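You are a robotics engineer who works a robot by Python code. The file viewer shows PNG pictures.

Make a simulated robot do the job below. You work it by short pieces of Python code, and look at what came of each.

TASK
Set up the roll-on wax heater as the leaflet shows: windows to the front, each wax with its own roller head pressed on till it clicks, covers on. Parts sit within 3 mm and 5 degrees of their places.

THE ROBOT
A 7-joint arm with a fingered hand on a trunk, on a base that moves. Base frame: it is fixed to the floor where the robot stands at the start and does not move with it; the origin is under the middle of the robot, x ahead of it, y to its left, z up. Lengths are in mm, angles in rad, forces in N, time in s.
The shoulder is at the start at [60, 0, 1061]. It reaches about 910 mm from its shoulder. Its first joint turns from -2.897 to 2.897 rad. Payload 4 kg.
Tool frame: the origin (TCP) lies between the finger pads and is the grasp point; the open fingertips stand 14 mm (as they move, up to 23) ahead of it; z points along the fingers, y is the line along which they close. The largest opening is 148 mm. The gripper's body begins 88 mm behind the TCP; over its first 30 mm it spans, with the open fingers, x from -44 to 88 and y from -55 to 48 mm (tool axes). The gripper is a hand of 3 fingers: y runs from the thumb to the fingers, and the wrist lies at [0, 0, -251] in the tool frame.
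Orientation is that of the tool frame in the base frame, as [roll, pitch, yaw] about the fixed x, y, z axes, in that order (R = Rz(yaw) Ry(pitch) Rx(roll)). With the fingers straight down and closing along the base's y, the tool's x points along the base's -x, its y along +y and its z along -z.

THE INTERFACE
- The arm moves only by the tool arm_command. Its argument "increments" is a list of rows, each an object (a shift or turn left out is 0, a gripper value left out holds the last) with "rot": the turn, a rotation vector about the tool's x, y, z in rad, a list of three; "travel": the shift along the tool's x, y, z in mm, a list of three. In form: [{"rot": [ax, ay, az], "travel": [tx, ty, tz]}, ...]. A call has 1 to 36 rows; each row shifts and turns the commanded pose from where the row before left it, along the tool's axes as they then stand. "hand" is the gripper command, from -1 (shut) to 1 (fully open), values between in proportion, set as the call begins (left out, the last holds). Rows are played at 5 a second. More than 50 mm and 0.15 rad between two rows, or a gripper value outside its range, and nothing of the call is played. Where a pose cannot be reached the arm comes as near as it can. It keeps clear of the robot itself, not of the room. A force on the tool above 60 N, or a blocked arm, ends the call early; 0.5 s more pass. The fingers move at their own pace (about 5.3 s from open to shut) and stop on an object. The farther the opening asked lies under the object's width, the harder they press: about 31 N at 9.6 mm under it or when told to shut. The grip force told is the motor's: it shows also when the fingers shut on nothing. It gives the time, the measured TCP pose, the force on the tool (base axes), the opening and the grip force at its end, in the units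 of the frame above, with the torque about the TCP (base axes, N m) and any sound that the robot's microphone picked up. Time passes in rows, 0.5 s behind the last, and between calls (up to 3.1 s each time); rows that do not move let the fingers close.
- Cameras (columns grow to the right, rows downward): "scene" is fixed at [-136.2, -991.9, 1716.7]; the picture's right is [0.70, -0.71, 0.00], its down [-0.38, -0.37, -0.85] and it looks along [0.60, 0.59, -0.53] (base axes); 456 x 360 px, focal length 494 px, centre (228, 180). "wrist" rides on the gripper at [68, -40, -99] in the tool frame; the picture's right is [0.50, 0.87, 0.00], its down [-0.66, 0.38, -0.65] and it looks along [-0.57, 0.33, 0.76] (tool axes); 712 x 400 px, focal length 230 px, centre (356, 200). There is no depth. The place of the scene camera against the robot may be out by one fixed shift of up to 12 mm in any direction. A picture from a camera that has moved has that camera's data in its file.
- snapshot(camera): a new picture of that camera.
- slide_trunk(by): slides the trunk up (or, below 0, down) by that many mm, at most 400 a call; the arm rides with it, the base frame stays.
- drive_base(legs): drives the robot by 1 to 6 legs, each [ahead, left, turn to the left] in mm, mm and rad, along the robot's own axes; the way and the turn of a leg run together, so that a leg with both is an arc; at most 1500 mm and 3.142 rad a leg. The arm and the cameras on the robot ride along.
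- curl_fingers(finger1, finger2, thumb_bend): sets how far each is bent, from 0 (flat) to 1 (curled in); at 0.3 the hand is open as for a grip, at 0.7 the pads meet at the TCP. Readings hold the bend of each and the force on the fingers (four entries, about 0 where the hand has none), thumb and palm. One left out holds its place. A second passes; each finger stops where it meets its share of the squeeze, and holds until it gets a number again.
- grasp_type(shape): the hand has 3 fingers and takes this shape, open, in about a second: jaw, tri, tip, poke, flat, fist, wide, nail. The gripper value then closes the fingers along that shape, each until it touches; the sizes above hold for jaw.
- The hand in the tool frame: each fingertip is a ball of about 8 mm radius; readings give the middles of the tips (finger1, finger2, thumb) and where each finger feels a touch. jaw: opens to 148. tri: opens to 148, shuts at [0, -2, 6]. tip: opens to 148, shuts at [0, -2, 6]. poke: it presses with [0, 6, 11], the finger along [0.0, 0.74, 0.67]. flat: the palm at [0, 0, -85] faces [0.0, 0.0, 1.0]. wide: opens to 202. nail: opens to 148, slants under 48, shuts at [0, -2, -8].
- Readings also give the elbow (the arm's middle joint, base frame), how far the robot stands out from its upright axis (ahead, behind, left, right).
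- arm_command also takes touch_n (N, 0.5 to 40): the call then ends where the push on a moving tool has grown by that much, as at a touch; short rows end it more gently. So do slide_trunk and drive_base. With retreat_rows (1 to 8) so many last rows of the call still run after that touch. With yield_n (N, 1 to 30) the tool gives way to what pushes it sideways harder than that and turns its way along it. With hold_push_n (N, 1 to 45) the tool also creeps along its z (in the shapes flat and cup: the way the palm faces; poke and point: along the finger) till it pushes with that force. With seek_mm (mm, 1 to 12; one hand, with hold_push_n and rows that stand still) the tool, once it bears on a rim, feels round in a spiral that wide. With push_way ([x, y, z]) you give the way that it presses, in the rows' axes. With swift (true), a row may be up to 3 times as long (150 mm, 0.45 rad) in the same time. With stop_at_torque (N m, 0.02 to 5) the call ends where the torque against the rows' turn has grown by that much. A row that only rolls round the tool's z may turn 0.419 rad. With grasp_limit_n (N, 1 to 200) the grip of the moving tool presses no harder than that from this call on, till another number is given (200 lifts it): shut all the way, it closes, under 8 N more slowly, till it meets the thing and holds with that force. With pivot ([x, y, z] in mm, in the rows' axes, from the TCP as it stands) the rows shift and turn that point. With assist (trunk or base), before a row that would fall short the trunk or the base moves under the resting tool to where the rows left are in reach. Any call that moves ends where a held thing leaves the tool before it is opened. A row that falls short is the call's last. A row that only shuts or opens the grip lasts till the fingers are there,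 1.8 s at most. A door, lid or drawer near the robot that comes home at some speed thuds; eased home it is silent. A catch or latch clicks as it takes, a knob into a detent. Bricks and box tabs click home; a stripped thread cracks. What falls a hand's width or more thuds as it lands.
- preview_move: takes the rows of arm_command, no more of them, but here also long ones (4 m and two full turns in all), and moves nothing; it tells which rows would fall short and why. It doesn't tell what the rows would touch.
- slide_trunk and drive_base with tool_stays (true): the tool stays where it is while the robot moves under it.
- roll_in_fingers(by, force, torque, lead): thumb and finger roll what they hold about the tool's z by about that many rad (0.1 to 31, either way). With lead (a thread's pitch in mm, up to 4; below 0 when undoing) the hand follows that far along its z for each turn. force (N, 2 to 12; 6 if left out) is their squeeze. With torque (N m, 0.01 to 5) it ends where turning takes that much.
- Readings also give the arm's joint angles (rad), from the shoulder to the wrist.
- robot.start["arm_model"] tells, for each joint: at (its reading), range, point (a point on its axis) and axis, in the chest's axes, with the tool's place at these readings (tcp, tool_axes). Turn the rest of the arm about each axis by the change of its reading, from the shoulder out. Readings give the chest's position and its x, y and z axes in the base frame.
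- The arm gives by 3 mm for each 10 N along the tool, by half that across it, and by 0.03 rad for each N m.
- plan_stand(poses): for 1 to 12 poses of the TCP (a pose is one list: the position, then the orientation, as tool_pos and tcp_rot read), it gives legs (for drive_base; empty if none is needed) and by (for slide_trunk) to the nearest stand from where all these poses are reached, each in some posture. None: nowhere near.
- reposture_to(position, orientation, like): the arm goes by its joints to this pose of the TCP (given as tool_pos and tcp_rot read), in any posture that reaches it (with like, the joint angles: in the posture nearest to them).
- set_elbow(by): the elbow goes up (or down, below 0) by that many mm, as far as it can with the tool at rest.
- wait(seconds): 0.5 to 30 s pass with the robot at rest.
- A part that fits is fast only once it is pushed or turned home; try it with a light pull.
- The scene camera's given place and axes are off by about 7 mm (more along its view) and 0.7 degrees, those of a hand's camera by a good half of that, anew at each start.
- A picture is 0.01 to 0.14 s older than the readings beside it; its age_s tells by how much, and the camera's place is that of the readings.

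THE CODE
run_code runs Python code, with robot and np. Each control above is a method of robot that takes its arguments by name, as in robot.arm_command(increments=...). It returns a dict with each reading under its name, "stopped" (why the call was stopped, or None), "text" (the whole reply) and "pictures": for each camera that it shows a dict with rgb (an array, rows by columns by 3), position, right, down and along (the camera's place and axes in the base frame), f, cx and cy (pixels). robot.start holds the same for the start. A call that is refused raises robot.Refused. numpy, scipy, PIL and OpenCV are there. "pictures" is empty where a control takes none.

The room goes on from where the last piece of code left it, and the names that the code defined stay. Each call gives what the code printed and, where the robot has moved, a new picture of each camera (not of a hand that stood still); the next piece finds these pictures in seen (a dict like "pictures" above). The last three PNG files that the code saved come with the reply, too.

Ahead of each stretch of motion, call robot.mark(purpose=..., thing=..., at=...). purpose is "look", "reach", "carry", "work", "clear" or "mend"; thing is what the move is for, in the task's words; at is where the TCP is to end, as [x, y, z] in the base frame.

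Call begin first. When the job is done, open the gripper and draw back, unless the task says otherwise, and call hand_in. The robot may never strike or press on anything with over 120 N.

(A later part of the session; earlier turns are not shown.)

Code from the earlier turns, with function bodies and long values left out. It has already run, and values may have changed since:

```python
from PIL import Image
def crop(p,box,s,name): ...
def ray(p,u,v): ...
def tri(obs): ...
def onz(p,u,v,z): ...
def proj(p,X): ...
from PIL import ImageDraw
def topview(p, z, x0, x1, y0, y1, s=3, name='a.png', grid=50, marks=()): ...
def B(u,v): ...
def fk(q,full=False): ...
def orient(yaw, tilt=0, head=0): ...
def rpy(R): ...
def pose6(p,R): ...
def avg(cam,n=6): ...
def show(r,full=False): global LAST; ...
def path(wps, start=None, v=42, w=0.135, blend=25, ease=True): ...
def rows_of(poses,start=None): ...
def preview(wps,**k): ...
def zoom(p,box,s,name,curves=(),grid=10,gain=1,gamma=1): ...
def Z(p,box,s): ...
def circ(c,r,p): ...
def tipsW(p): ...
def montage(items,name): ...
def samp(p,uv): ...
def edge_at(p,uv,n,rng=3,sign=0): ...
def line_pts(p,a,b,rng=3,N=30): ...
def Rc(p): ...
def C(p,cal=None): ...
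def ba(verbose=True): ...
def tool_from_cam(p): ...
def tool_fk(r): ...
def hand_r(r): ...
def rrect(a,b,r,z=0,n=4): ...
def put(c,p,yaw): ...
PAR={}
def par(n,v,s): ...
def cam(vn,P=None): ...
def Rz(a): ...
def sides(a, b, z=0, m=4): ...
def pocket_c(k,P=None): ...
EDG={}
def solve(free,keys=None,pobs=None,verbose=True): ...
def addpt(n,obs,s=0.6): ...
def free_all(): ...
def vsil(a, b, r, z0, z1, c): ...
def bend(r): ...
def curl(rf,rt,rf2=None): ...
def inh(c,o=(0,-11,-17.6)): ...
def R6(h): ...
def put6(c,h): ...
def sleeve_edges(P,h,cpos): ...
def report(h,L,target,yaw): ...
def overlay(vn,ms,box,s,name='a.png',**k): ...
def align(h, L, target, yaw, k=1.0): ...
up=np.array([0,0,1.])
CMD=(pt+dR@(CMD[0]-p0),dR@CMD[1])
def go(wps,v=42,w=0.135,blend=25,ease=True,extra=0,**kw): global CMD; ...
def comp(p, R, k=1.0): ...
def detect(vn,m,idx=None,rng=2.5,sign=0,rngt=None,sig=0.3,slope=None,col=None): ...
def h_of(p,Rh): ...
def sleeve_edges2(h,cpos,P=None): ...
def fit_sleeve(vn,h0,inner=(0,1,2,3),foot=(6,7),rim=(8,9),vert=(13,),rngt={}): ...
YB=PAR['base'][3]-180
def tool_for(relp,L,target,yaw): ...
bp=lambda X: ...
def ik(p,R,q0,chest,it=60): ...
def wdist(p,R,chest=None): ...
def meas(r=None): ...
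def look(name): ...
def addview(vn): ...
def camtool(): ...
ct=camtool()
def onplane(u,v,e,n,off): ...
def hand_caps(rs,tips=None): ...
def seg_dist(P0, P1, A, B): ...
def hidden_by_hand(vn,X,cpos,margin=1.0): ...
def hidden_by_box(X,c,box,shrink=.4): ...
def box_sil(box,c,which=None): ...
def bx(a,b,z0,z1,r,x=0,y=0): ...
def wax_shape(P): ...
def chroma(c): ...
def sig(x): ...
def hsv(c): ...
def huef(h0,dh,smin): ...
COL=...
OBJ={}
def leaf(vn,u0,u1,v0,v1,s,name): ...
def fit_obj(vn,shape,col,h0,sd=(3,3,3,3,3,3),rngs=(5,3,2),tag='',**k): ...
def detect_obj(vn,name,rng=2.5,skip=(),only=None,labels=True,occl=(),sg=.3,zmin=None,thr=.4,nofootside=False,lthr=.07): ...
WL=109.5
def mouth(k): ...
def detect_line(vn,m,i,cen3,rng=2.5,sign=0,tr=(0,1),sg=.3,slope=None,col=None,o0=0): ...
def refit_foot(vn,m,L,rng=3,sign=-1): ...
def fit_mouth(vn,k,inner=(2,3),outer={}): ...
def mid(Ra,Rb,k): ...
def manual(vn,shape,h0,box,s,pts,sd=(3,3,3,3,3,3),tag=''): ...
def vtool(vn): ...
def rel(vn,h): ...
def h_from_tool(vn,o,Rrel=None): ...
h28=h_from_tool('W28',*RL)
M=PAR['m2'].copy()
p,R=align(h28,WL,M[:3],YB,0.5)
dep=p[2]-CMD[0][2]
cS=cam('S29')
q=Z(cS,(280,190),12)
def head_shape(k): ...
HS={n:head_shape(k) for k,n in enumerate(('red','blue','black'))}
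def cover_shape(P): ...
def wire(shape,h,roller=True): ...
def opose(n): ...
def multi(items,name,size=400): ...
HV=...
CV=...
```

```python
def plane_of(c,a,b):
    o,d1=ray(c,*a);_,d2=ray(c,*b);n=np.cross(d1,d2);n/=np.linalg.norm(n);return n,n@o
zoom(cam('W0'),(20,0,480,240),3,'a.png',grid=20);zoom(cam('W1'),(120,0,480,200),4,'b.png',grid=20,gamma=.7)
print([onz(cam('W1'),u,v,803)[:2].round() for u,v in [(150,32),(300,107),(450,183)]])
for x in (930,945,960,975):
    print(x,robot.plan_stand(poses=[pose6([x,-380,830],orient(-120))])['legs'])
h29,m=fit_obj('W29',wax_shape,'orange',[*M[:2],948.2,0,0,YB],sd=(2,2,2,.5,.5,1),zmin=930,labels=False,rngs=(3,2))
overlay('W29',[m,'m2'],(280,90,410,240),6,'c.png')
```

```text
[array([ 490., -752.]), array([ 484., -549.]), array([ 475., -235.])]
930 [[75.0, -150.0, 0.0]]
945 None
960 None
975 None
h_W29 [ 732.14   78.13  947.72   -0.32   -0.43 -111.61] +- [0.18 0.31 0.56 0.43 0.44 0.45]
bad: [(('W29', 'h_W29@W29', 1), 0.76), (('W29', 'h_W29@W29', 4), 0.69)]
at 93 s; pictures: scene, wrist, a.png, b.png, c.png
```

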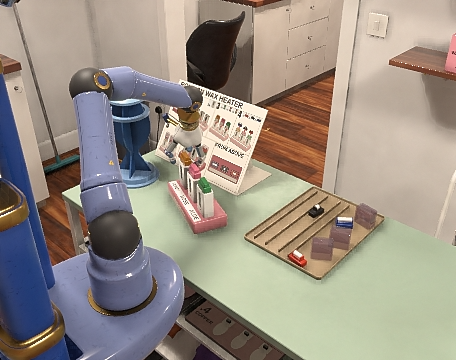

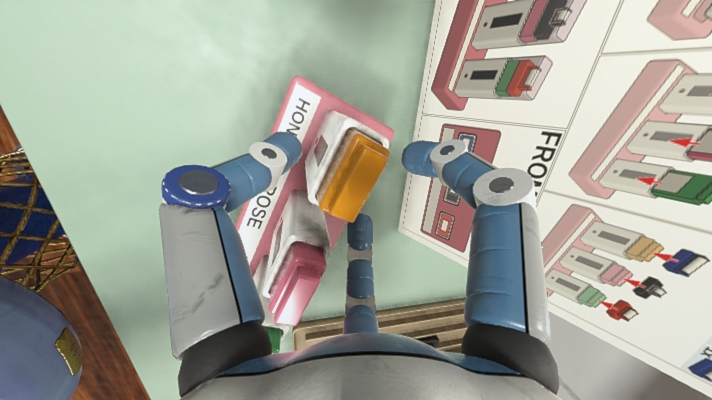

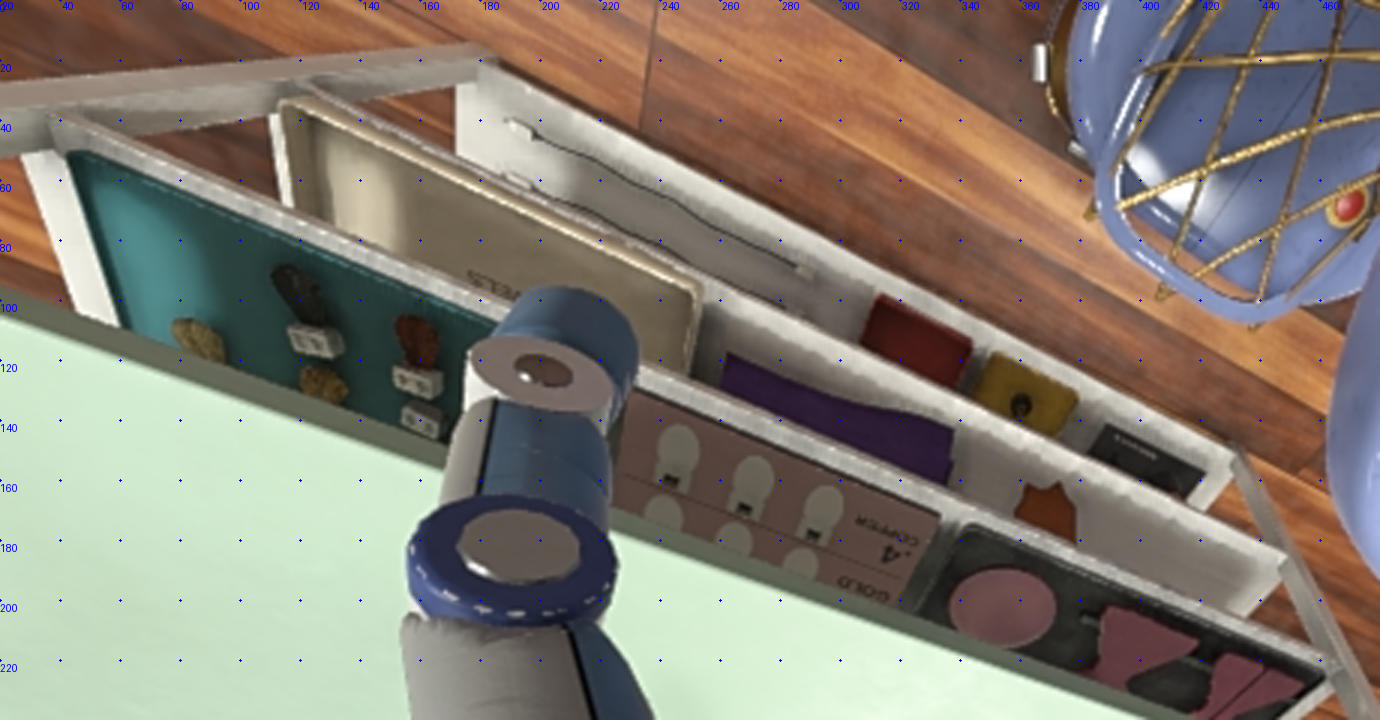

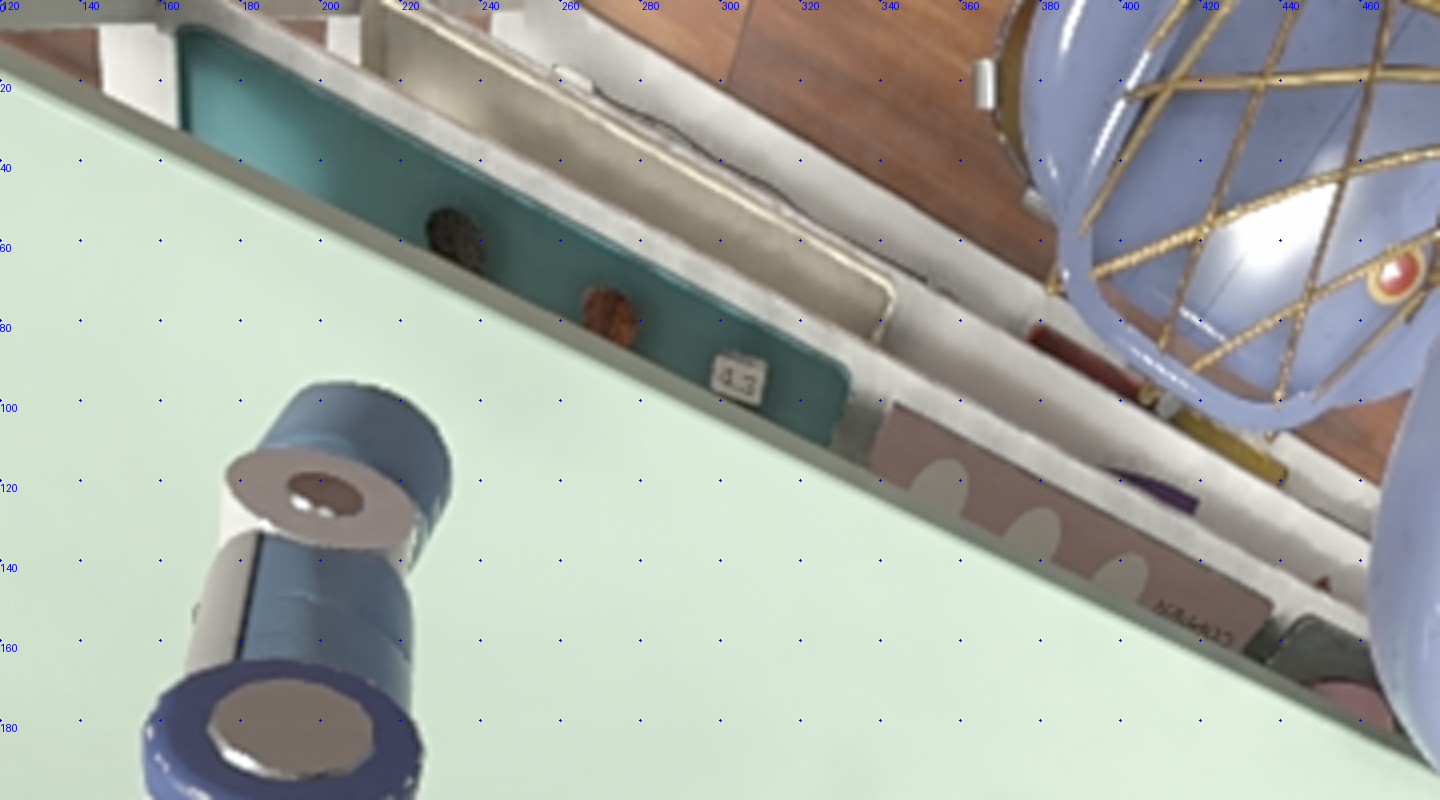

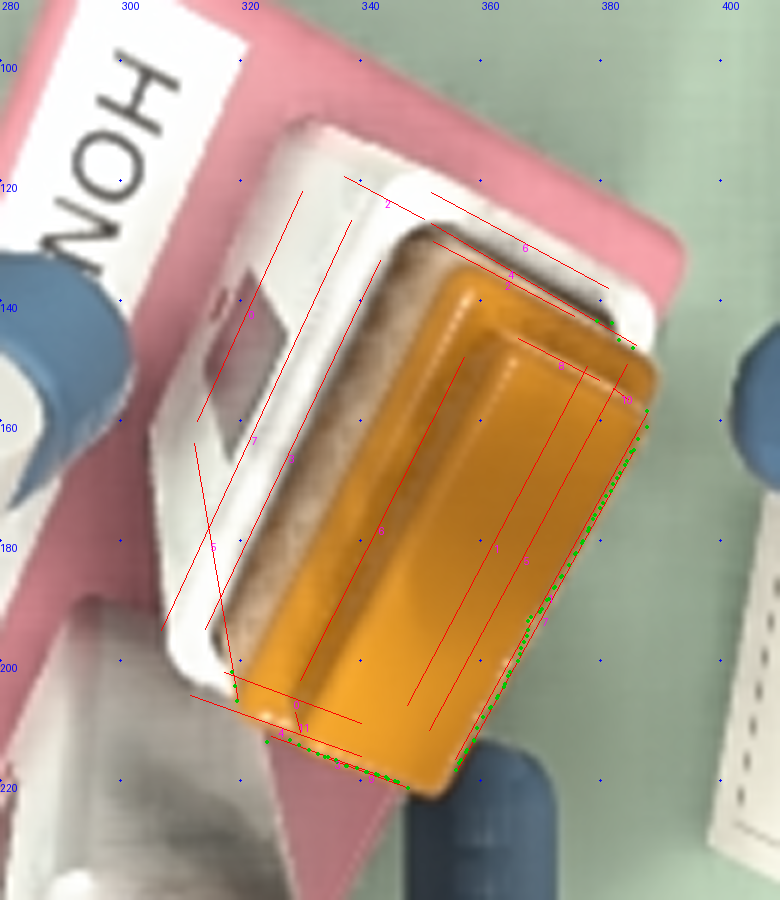

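```python
c0,c1=cam('W0'),cam('W1')
a0=lambda x,y:(20+x/3,y/3);a1=lambda x,y:(120+x/4,y/4)
for nm,l0,l1 in (('low',((497,62),(1228,442)),((590,2),(1040,272))),('mid',((305,78),(1280,548)),((950,300),(1370,535))),('top',((85,114),(1325,655)),((235,5),(1370,620)))):
    n0,d0=plane_of(c0,*[a0(*q) for q in l0]);n1,d1=plane_of(c1,*[a1(*q) for q in l1])
    print(nm,[np.linalg.solve([n0,n1,[0,1,0]],[d0,d1,y]).round() for y in (-225,-400)])
zoom(cam('W17'),(0,0,220,200),5,'a.png',grid=20,gamma=.6);zoom(cam('W27'),(0,90,160,330),4,'b.png',grid=20,gamma=.6)
for z in (100,200,300,400): print(z,[(onz(c1,*a1(x,y),z)[:2]-[215,-225]).round() for x,y in ((1048,292),(1143,402),(1270,440),(1100,340),(1200,408))])
```

```text
low [array([ 465., -225.,   49.]), array([ 474., -400.,   47.])]
mid [array([ 476., -225.,  338.]), array([ 488., -400.,  327.])]
top [array([ 483., -225.,  555.]), array([ 492., -400.,  551.])]
100 [array([261., -99.]), array([299.,  56.]), array([259., 209.]), array([271., -25.]), array([272., 116.])]
200 [array([ 247., -119.]), array([282.,  21.]), array([246., 161.]), array([256., -52.]), array([257.,  76.])]
300 [array([ 233., -139.]), array([264., -13.]), array([232., 112.]), array([242., -79.]), array([243.,  36.])]
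400 [array([ 219., -159.]), array([247., -48.]), array([219.,  63.]), array([ 227., -105.]), array([228.,  -4.])]
at 93 s; pictures: a.png, b.png
```

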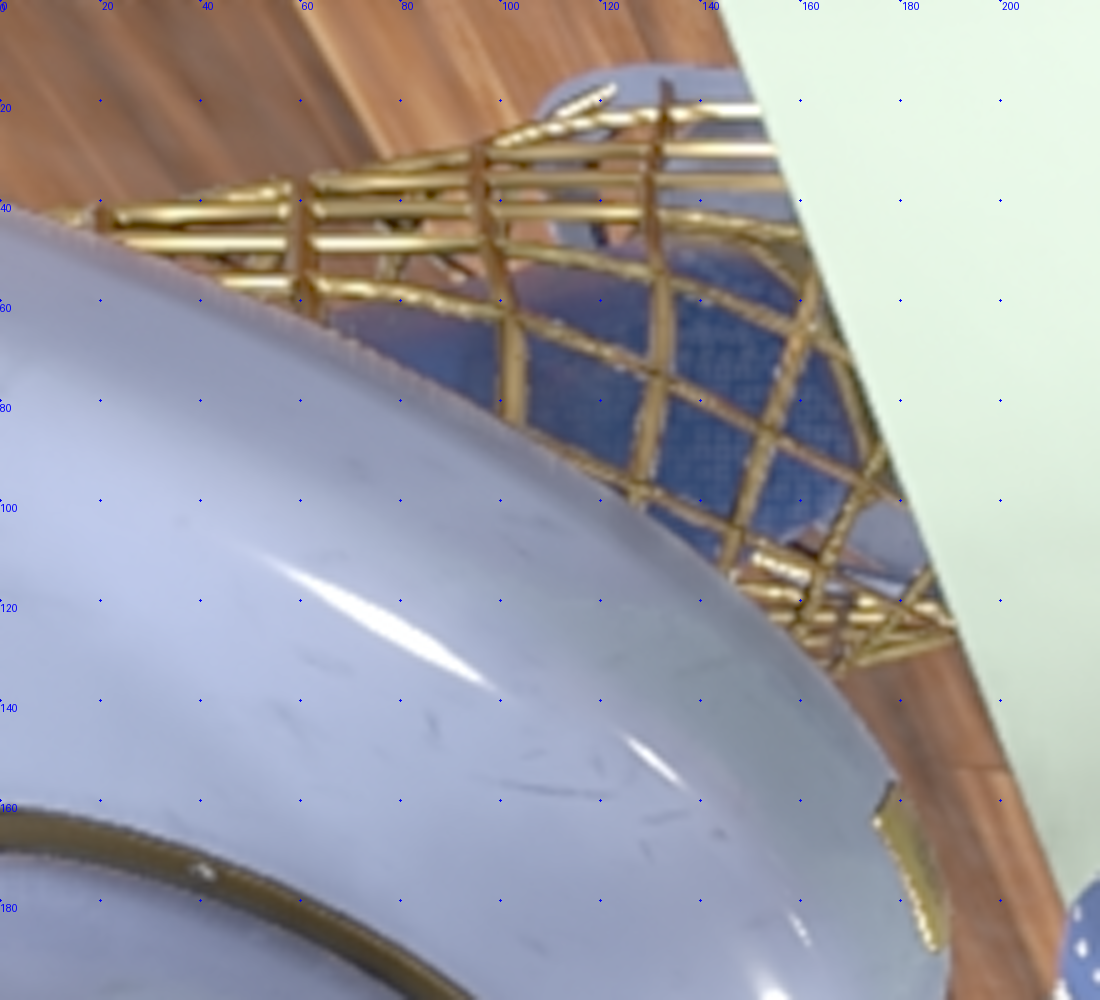

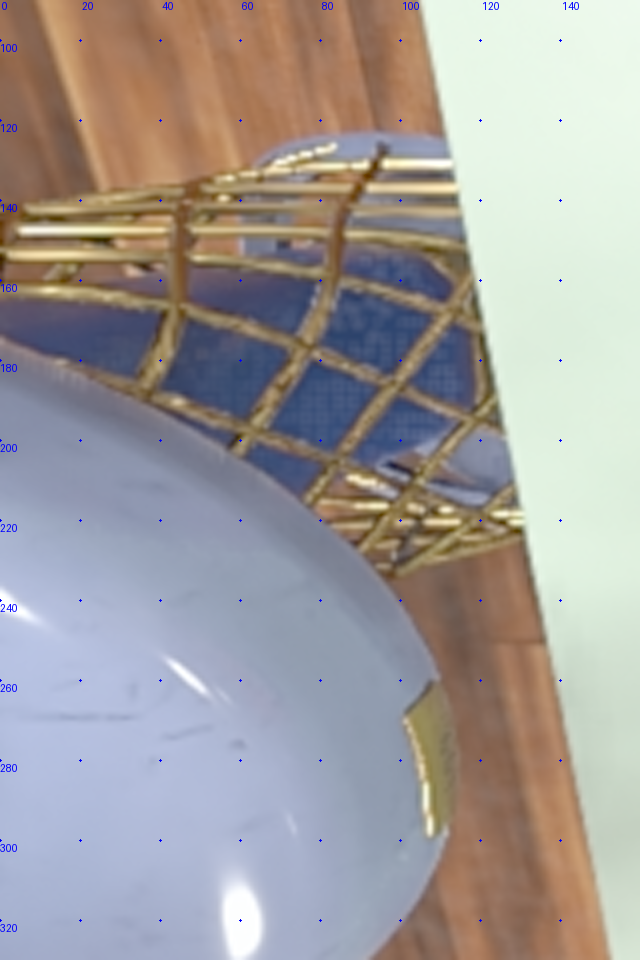

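```python
PAR['hd'][:]=[49,23,13.5,1.8,2.7,14.7,28.8,13.4,23.6];PAR['hw'][:]=[25,40,11];PAR['cd'][:]=[57.5,32.3,55,3]
def box_dist(X,box,h):
    cen,half,r=box;q=np.abs((X-h[:3])@R6(h)-cen)-(half-r);return np.linalg.norm(np.maximum(q,0),axis=-1)+np.minimum(q.max(-1),0)-r
def clearance(t,R,rs,objs):
    out={}
    for n,(shape,h) in objs.items():
        out[n]=round(float(min((box_dist(t+(A+np.linspace(0,1,10)[:,None]*(B-A))@R.T,b,h)-r).min() for A,B,r in hand_caps(rs)+[(ct['position'],ct['position']+[8,-5,-10],18)] for b in shape(PAR)[0][:3])),1)
    return out
TRAY={n:(cover_shape,opose(n)(PAR)) for n in CV};TRAY.update({n:(HS[n],opose(n)(PAR)) for n in HV})
R=orient(PAR['ored'][2]);t=np.array([*PAR['ored'][:2],828])-R@[0,-7.5,6]
print(clearance(t,R,(35,35,44),TRAY))
p0,R0=CMD
robot.mark(purpose='clear',thing='honey wax',at=[p0[0],p0[1]-30,1005])
go([(np.array([p0[0],p0[1],1008]),R0),(t+[-2,90,150],R)],blend=22)
robot.mark(purpose='reach',thing='red roller head',at=t.tolist())
e0=meas()[0]-CMD[0];eR=meas()[1]@CMD[1].T;ch0=np.array(LAST['chest position'])
r=robot.drive_base(legs=[[2,-90,0]]);show(r,True)
print(np.array(LAST['chest position'])-ch0,meas()[0]-e0-CMD[0])
```

```text
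{'c0': 8.4, 'c1': 75.3, 'c2': 217.5, 'red': 9.6, 'blue': 160.0, 'black': 155.9}
clock: 95.8 | tool_pos: [730.4, -300.6, 983.7] | tcp_rot: [-3.139, -0.008, 1.485] | contact_force: [-0.9, -0.4, 0.0] | ft_torque: [0.01, 0.03, -0.04] | opening: 54.9 | grip_force: 0.0 | bend: [0.55, 0.55, 0.5] | finger forces: [0.0, 0.0, 0.0, 0.0, 0.0, 0.0] | fingertips: [[30.1, 17.9, 6.0], [-31.1, 17.9, 6.0], [0.0, -43.9, 6.4]] | joint angles: [-0.62, 0.658, -1.138, 1.684, 0.637, 1.225, -0.585] | joints allow a turn about the tool's z of: [4.014, -2.793] | chest position: [214.6, -226.0, 1060.6]
  rows 12 at [ 729.931 -300.688  983.807] err [-0.946  1.711 -0.193] [ 0.44  0.11 -0.  ]
clock: 97.1 | tool_pos: [732.0, -393.8, 984.2] | tcp_rot: [-3.141, -0.008, 1.483] | contact_force: [0.3, 0.0, 0.1] | ft_torque: [0.02, -0.02, -0.01] | opening: 54.9 | grip_force: 0.1 | shape: fingers | bend: [0.55, 0.55, 0.5] | finger forces: [0.1, 0.0, 0.0, 0.0, 0.0, 0.1] | fingertips: [[30.1, 17.9, 6.0], [-31.1, 17.9, 6.0], [0.0, -43.9, 6.4]] | joint angles: [-0.623, 0.658, -1.138, 1.684, 0.637, 1.225, -0.583] | elbow: [473.9, -217.8, 1319.1] | trunk travel left (down, up): [-496.0, 94.0] | robot x, y, heading: [218.1, -319.3, -0.003] | stands out: [569.0, 297.0, 315.0, 303.0] | chest position: [216.4, -317.7, 1060.4] | chest axes: [[1.0, -0.0001, -0.0001], [0.0001, 1.0, 0.0003], [0.0001, -0.0003, 1.0]]
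[  1.8 -91.7  -0.2] [  2.022 -93.665   0.454]
at 97 s; pictures: scene, wrist
```

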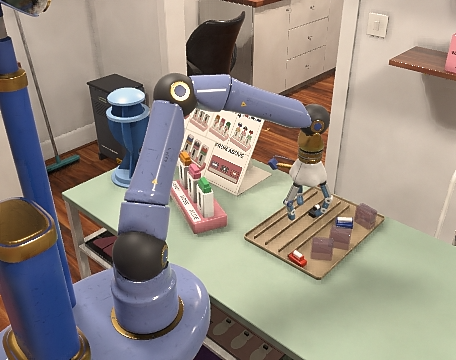

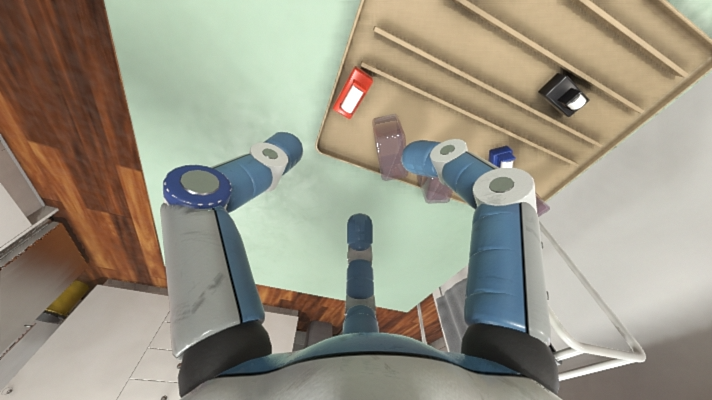

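```python
W30,S30=look('30')
CMD=(CMD[0]+[1.9,-92.5,0],Rz(-.04)@CMD[1])
go([(t+24*up,R)],v=35)
W31,S31=look('31')
def hcol(n): return [n,n,n,'white']
h,m=fit_obj('W31',HS['red'],hcol('red'),opose('red')(PAR),sd=(3,3,.7,.1,.1,2),rngs=(4,2.5,2));print(PAR['ored'])
overlay('W31',[m],(300,90,400,200),10)
zoom(cam('W31'),(280,80,420,210),8,'b.png')
```

```text
clock: 98.8 | tool_pos: [732.9, -390.3, 857.5] | tcp_rot: [-3.141, -0.008, 1.483] | contact_force: [-0.8, -0.2, 0.2] | ft_torque: [0.0, 0.02, -0.02] | opening: 54.9 | grip_force: 0.0 | bend: [0.55, 0.55, 0.5] | finger forces: [0.0, 0.1, 0.1, 0.0, 0.0, 0.0] | fingertips: [[30.1, 17.9, 6.0], [-31.1, 17.9, 6.0], [0.0, -43.9, 6.4]] | joint angles: [-0.525, 0.826, -0.956, 1.812, 0.827, 0.967, -0.709] | joints allow a turn about the tool's z of: [4.014, -3.84] | chest position: [216.7, -317.7, 1060.7]
  rows 6 at [ 732.353 -390.527  857.511] err [-0.525  1.872 -0.489] [ 0.4   0.04 -0.1 ]
h_W31 [ 725.59 -392.97  806.9     0.05   -0.02  -96.32] +- [0.12 0.27 0.45 0.1  0.1  0.35]
bad: [(('W31', 'h_W31@W31', 2), 1.08), (('W31', 'h_W31@W31', 15), 1.01)]
[ 725.405 -391.76   -94.889]
at 99 s; pictures: scene, wrist, a.png, b.png
```

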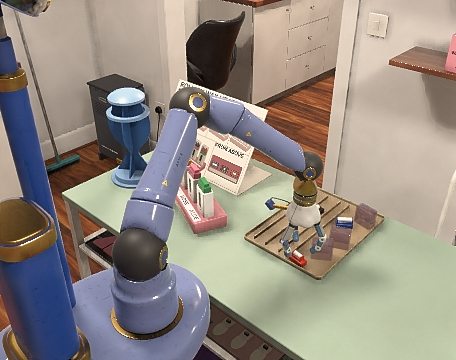

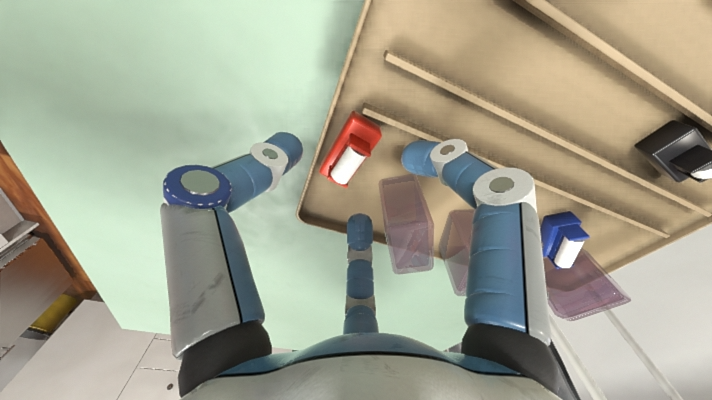

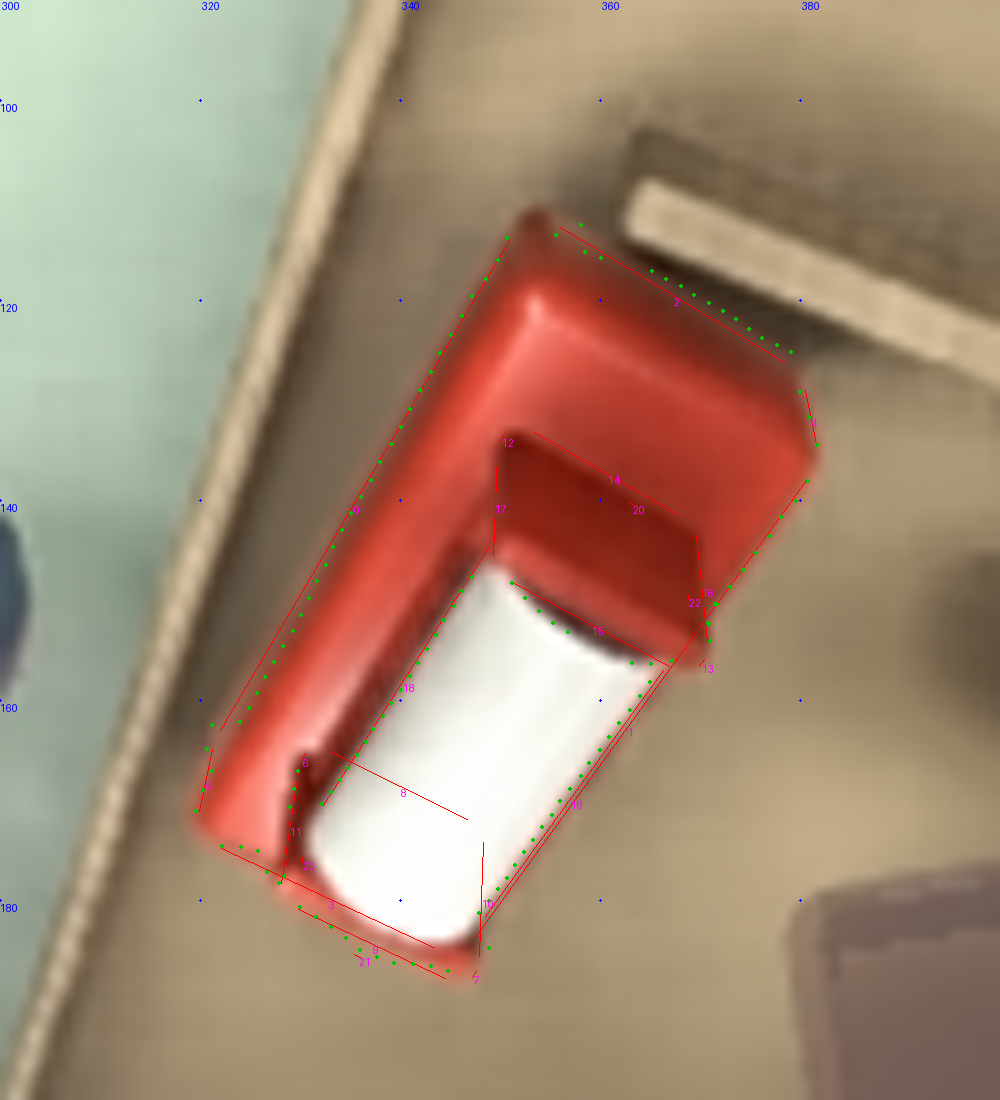

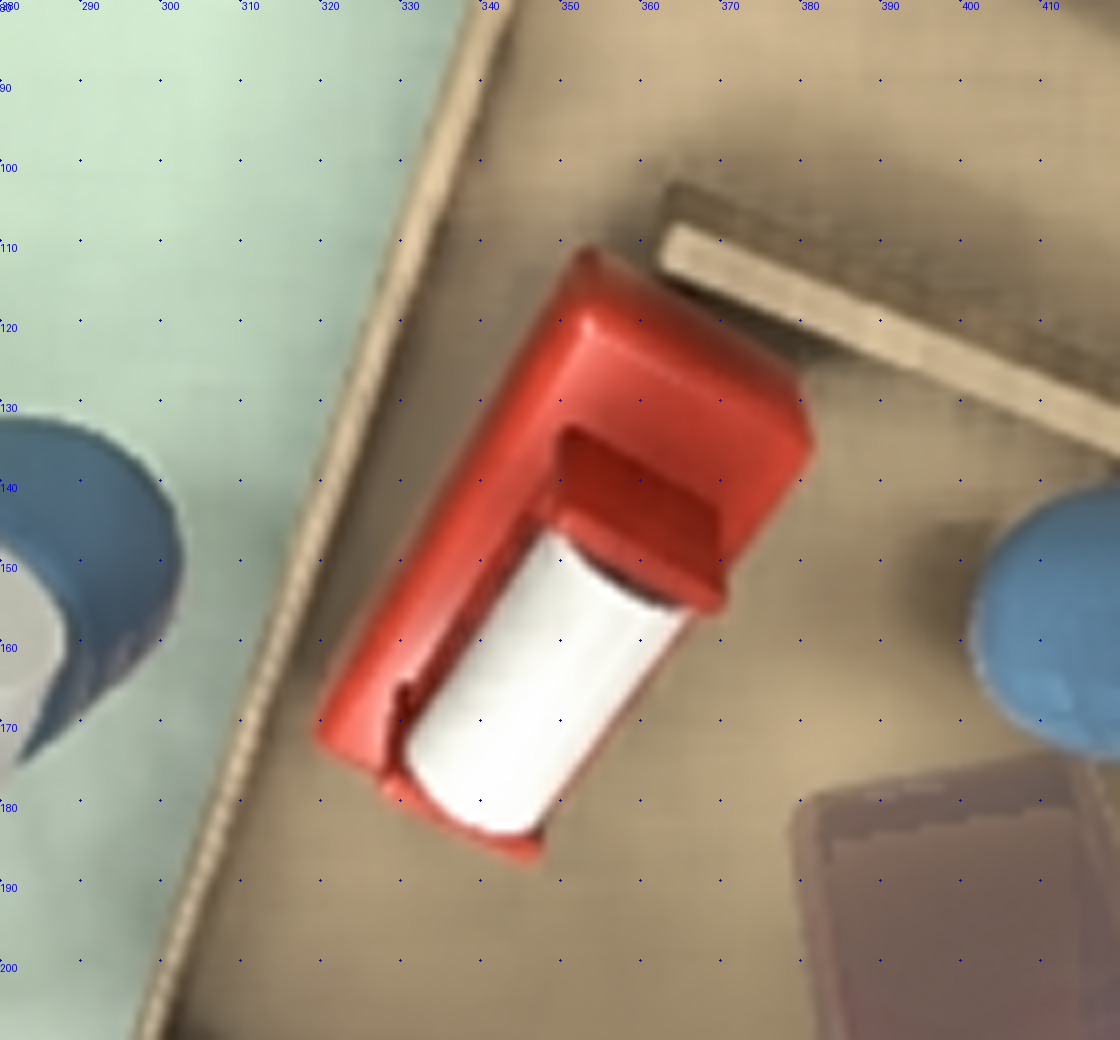

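```python
HV=dict(red=['W2','W20','W21','W30','W31'],blue=['W6','W7','W21','W25','W20','W31'],black=['W6','W7','W21','W20','W30','W31'])
for rg in (2.5,1.5):
    ms=[detect_obj(vn,'o'+n,rg) for n in HV for vn in HV[n]]
    solve(['ored','oblue','oblack','hd','hw','tz','vW30','vW31','vW20','vW21','vW25'],[k for k in EDG if k[1] in ms],[],verbose=(rg<2)*2)
```

```text
ored [ 725.45 -391.88  -96.57] +- [0.1  0.12 0.28]
oblue [ 950.64 -391.89  -47.22] +- [0.1  0.16 0.23]
oblack [ 944.47 -292.41   -6.73] +- [0.06 0.1  0.23]
hd [49.51 22.85 14.43  2.78  2.1  15.44 29.79 13.34 23.51] +- [0.16 0.15 0.38 0.35 0.15 0.19 0.32 0.08 0.28]
hw [25.38 40.82 12.21] +- [0.26 0.22 0.31]
tz [806.47] +- [0.32]
vW30 [ 0.11 -1.43 -0.22  0.06  0.02 -0.02] +- [0.29 0.32 0.36 0.05 0.05 0.04]
vW31 [ 0.02 -0.48 -0.66 -0.    0.03  0.1 ] +- [0.19 0.22 0.31 0.05 0.05 0.04]
vW20 [-0.8   0.11  0.38  0.02 -0.03  0.  ] +- [0.25 0.28 0.28 0.05 0.05 0.05]
vW21 [-0.78  0.74  0.52  0.04  0.05 -0.06] +- [0.22 0.25 0.26 0.05 0.05 0.05]
vW25 [-0.19  1.03 -0.06 -0.05 -0.01 -0.  ] +- [0.32 0.29 0.58 0.05 0.05 0.06]
bad: [(('W2', 'ored@W2', 2), 0.74), (('W2', 'ored@W2', 3), 0.64), (('W20', 'ored@W20', 1), 1.31), (('W21', 'ored@W21', 1), 1.48), (('W21', 'ored@W21', 2), 0.91), (('W21', 'ored@W21', 4), 0.68), (('W21', 'ored@W21', 19), 0.65), (('W21', 'oblue@W21', 1), 0.68), (('W6', 'oblack@W6', 2), 0.61), (('W6', 'oblack@W6', 4), 0.82), (('W7', 'oblack@W7', 9), 0.77), (('W21', 'oblack@W21', 0), 1.13), (('W21', 'oblack@W21', 14), 0.86), (('W20', 'oblack@W20', 0), 0.99), (('W30', 'oblack@W30', 14), 0.75), (('W31', 'oblack@W31', 5), 0.61), (('W31', 'oblack@W31', 16), 0.64)]
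at 99 s; pictures: none, as the robot has not moved
```

```python
R=orient(-96.3);t=np.array([725.5,-392.5,828.4])-R@[0,-8.3,6]
go([comp(t,R,.9)],v=14)
curl(19,26.5)
W32,S32=look('32')
h,m=fit_obj('W32',HS['red'],hcol('red'),opose('red')(PAR),sd=(3,3,.7,.1,.1,2),rngs=(4,2.5,2));print(rel('W32',h)[0])
curl(10,16.5)
W33,S33=look('33')
h,m=fit_obj('W33',HS['red'],hcol('red'),h,sd=(2,2,1,4,4,3),rngs=(4,2.5,2));print(rel('W33',h)[0])
overlay('W33',[m],(290,110,410,230),9)
```

```text
clock: 99.9 | tool_pos: [733.0, -391.3, 834.0] | tcp_rot: [3.141, -0.003, 1.457] | contact_force: [0.6, 0.3, 0.2] | ft_torque: [0.01, -0.02, 0.01] | opening: 54.9 | grip_force: 0.0 | bend: [0.55, 0.55, 0.5] | finger forces: [0.1, 0.0, 0.0, 0.0, 0.0, 0.1] | fingertips: [[30.1, 17.9, 6.0], [-31.1, 17.9, 6.0], [0.0, -43.9, 6.4]] | joint angles: [-0.499, 0.864, -0.918, 1.815, 0.866, 0.923, -0.709] | joints allow a turn about the tool's z of: [3.84, -3.84] | chest position: [216.8, -317.8, 1060.7]
  rows 4 at [ 733.229 -391.741  834.183] err [-0.993  3.355 -0.656] [ 0.49  0.02 -0.22]
clock: 101.4 | tool_pos: [735.2, -392.6, 833.5] | tcp_rot: [3.141, -0.002, 1.462] | contact_force: [-0.3, 0.3, -0.3] | mean force: [-0.04, 0.0, -0.06] | ft_torque: [0.02, -0.01, -0.03] | opening: 24.6 | grip_force: 0.0 | bend: [0.64, 0.64, 0.6] | finger forces: [0.1, 0.0, 0.0, 0.0, 0.1, 0.1] | fingertips: [[16.0, 10.3, 5.6], [-16.0, 8.9, 6.0], [0.7, -26.7, 5.9]] | joint angles: [-0.497, 0.866, -0.916, 1.812, 0.864, 0.923, -0.709] | chest position: [216.8, -317.8, 1060.7]
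h_W32 [ 725.67 -391.9   806.78    0.05    0.01  -96.22] +- [0.11 0.23 0.34 0.1  0.1  0.32]
bad: [(('W32', 'h_W32@W32', 2), 0.89), (('W32', 'h_W32@W32', 3), 0.88), (('W32', 'h_W32@W32', 10), 0.66), (('W32', 'h_W32@W32', 15), 0.95), (('W32', 'h_W32@W32', 18), 0.71)]
[-0.765 -9.188 27.385]
clock: 102.8 | tool_pos: [734.7, -392.9, 833.4] | tcp_rot: [3.14, -0.001, 1.462] | contact_force: [0.5, 1.2, 0.9] | mean force: [0.01, 0.04, 2.23] | ft_torque: [-0.02, 0.0, 0.03] | opening: 13.0 | grip_force: 18.9 | bend: [0.69, 0.69, 0.64] | finger forces: [9.4, 11.7, 0.0, 0.0, 17.9, 0.0] | fingertips: [[9.0, 7.3, 5.6], [-8.2, 7.9, 4.9], [-0.6, -20.4, 6.1]] | touch: [[9.1, 0.4, 5.8], [-8.3, 0.4, 9.0], [0.0, -15.4, 6.7]] | joint angles: [-0.497, 0.866, -0.916, 1.813, 0.866, 0.92, -0.712] | chest position: [216.7, -317.7, 1060.7]
h_W33 [ 726.72 -392.83  807.38    2.42    1.96  -96.19] +- [0.24 0.28 0.4  0.44 0.77 0.6 ]
bad: [(('W33', 'h_W33@W33', 2), 0.79), (('W33', 'h_W33@W33', 9), 0.76), (('W33', 'h_W33@W33', 15), 0.78), (('W33', 'h_W33@W33', 18), 0.62)]
[-0.421 -7.618 27.105]
at 103 s; pictures: scene, wrist, a.png
```

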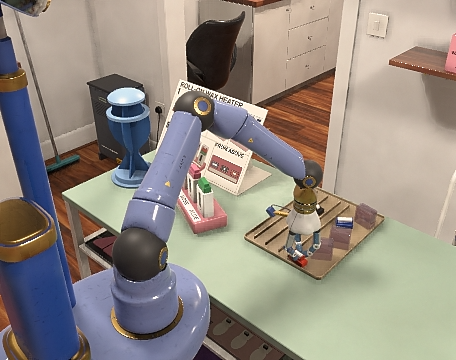

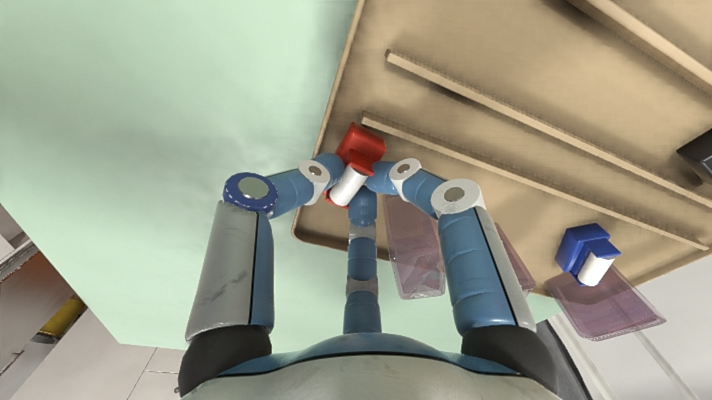

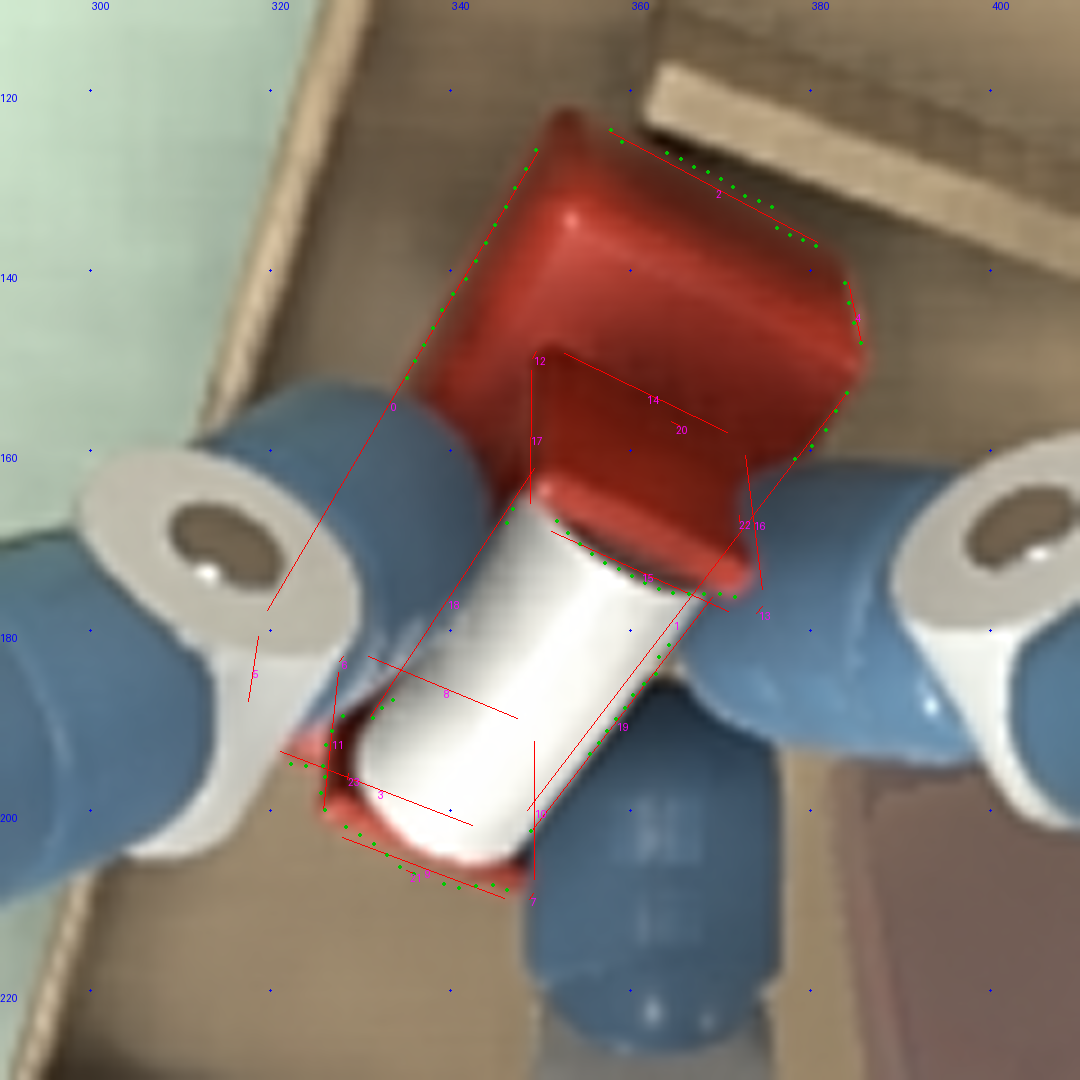

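```python
h,m=fit_obj('W33',HS['red'],hcol('red'),PAR['h_W32'],sd=(2,2,.6,.7,.7,3),rngs=(4,2.5,2),skip=(15,));print(rel('W33',h)[0])
ZW=948.0
NECK={0:np.array([668.6,-81.0,ZW]),1:np.array([699.1,-1.4,ZW]),2:np.array([731.3,77.8,ZW])}
RL=rel('W33',h);t,R=tool_for(RL,0,NECK[0],YB)
p0=CMD[0]
wp=[(p0+75*up,CMD[1]),(t+[8,-75,38],R),(t+38*up,R),(t+22*up,R)]
preview(wp+[(t,R)])
robot.mark(purpose='carry',thing='red roller head',at=t.tolist())
go(wp,blend=25)
W34,S34=look('34')
h,m=fit_obj('W34',HS['red'],hcol('red'),h_from_tool('W34',*RL),sd=(1,1,.6,1.5,1.5,2),rngs=(3,2),skip=(15,));print(RL[0],rel('W34',h)[0]);report(h,0,NECK[0],YB)
par('nk0',[*NECK[0],0,0,YB],[2,2,.4,.3,.3,.7]);OBJ['nk0']=(wax_shape,lambda P:P['nk0'],'green');m2=detect_obj('W34','nk0',2,zmin=930,labels=False,occl=[(b,h) for b in HS['red'](PAR)[0][:3]])
overlay('W34',[m,m2,'m0'],(300,80,410,220),8)
zoom(cam('W34'),(300,80,410,220),8,'b.png',grid=20)
```

```text
h_W33 [ 727.03 -393.15  807.39    0.53    0.89  -96.16] +- [0.19 0.26 0.35 0.57 0.53 0.53]
bad: [(('W33', 'h_W33@W33', 2), 0.75), (('W33', 'h_W33@W33', 9), 0.73), (('W33', 'h_W33@W33', 18), 0.81)]
[-0.706 -7.28  27.102]
13 rows
every row is in reach
fingertips at the last pose, as now bent (base frame): [[685.0, -75.0, 972.0], [679.0, -91.0, 972.0], [657.0, -74.0, 970.0]]
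clock: 105.7 | tool_pos: [674.9, -79.8, 997.8] | tcp_rot: [3.129, 0.002, 1.195] | contact_force: [0.5, 0.0, 0.2] | ft_torque: [0.02, -0.02, -0.02] | opening: 13.9 | grip_force: 12.7 | bend: [0.67, 0.67, 0.64] | finger forces: [6.7, 6.5, 0.0, 0.0, 12.8, 0.0] | fingertips: [[9.5, 8.6, 6.3], [-11.9, 8.3, 6.0], [-0.1, -18.2, 5.7]] | touch: [[10.2, 3.6, 6.3], [-11.5, 2.5, 6.9], [-0.2, -13.0, 6.2]] | joint angles: [-1.391, 0.73, -1.281, 1.66, 0.714, 1.302, 0.356] | joints allow a turn about the tool's z of: [2.967, -3.84] | chest position: [216.4, -315.8, 1061.0]
  rows 12 at [674.698 -79.746 998.403] err [-0.558  2.91   1.182] [ 0.29  0.21 -0.11]
h_W34 [ 667.45  -77.25  971.65    1.96    4.21 -113.6 ] +- [0.31 0.31 0.39 1.26 0.97 0.83]
bad: [(('W34', 'h_W34@W34', 0), 0.75), (('W34', 'h_W34@W34', 1), 0.85), (('W34', 'h_W34@W34', 4), 0.84), (('W34', 'h_W34@W34', 9), 0.66), (('W34', 'h_W34@W34', 19), 0.72)]
[-0.706 -7.28  27.102] [-0.248 -7.988 26.655]
foot [667.449 -77.25  971.653] off target (along, across, up) [-3.073 -2.439 23.653] tilt [1.959 4.207] yaw off -2.228727979171609
at 106 s; pictures: scene, wrist, a.png, b.png
```

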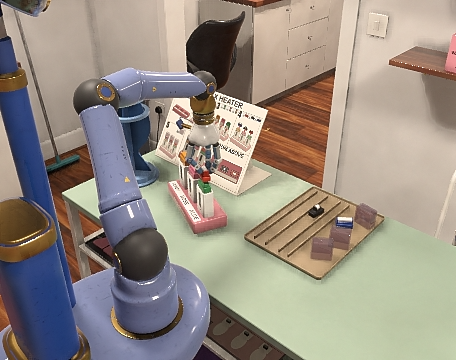

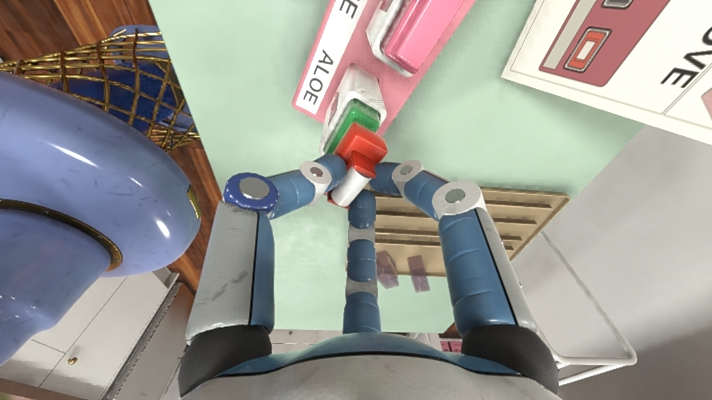

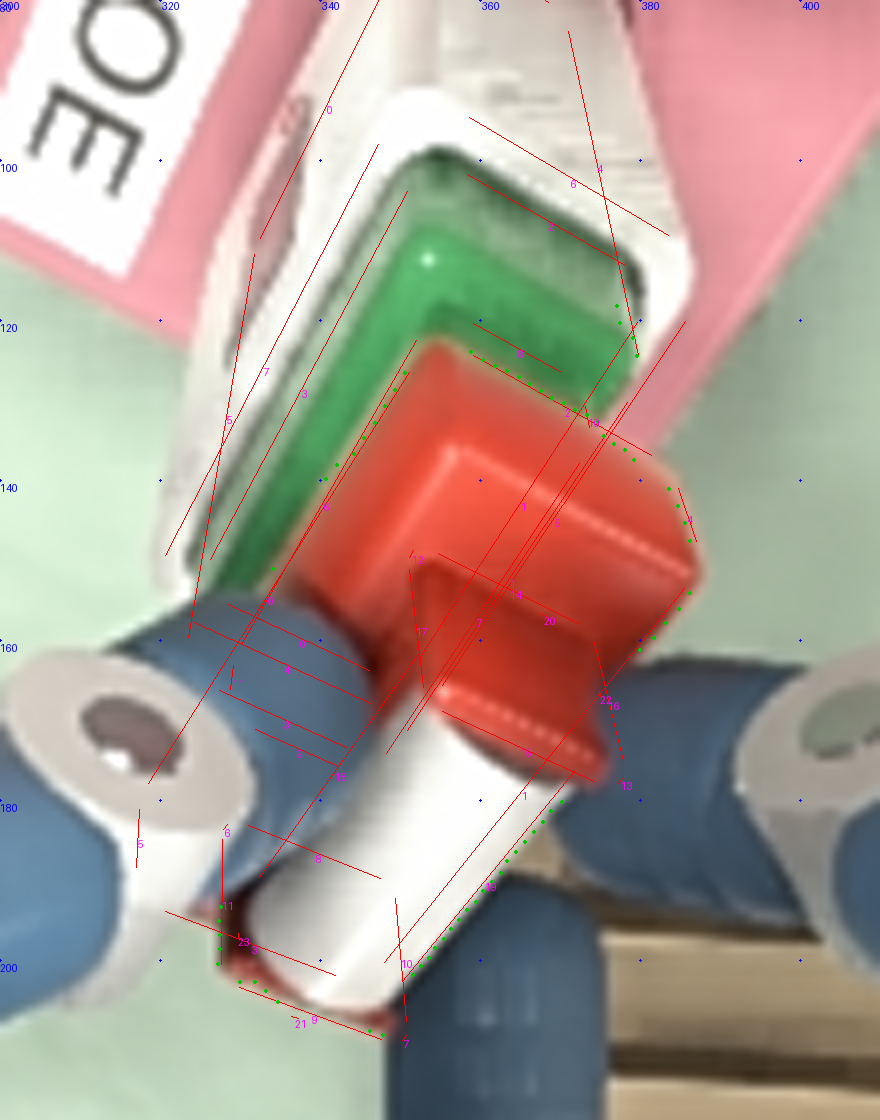

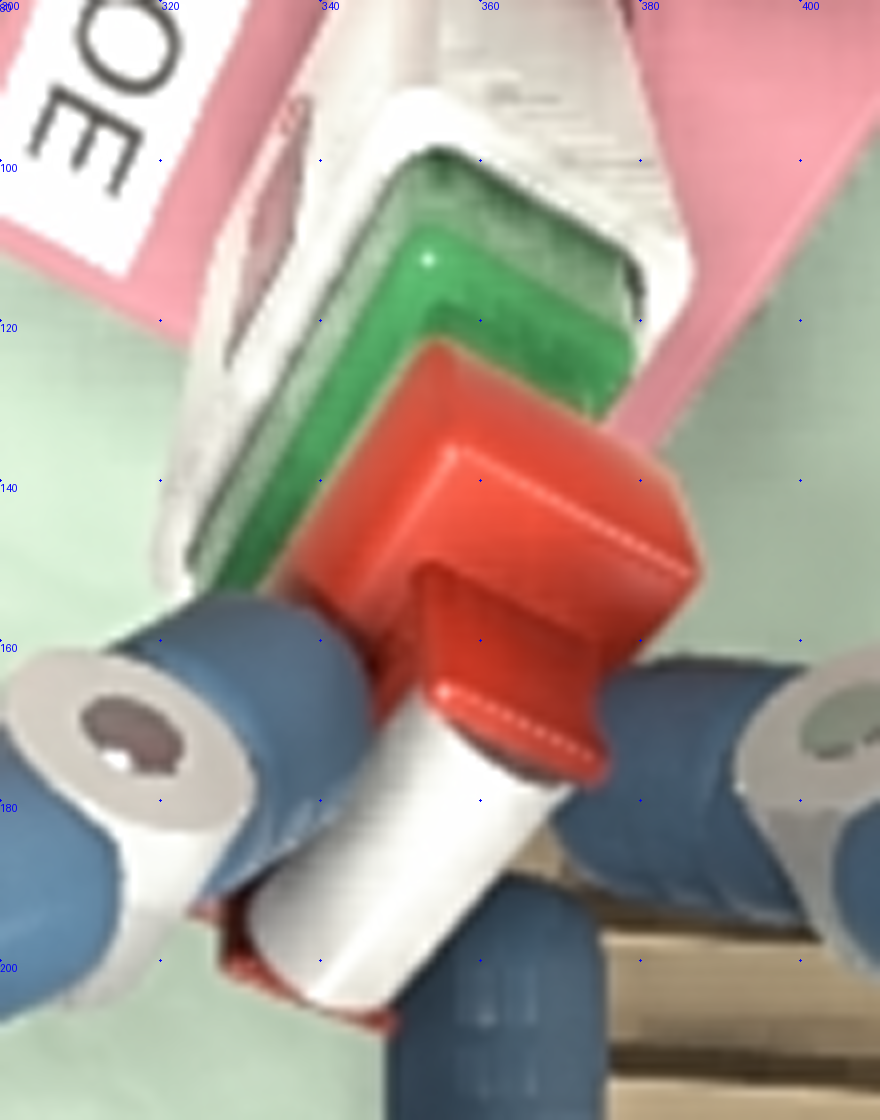

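```python
zoom(cam('W32'),(310,112,395,215),10,'/tmp/z/1.bmp',gamma=.8);zoom(cam('W34'),(310,112,395,215),10,'/tmp/z/2.bmp');montage(['/tmp/z/1.bmp','/tmp/z/2.bmp'],'a.png')
zoom(cam('W32'),(310,112,395,215),10,'/tmp/z/1.bmp',wire(HS['red'],PAR['h_W32']),gamma=.6);zoom(cam('W34'),(310,112,395,215),10,'/tmp/z/2.bmp',wire(HS['red'],h),gamma=.6);montage(['/tmp/z/1.bmp','/tmp/z/2.bmp'],'b.png')
```

```text
at 106 s; pictures: a.png, b.png
```

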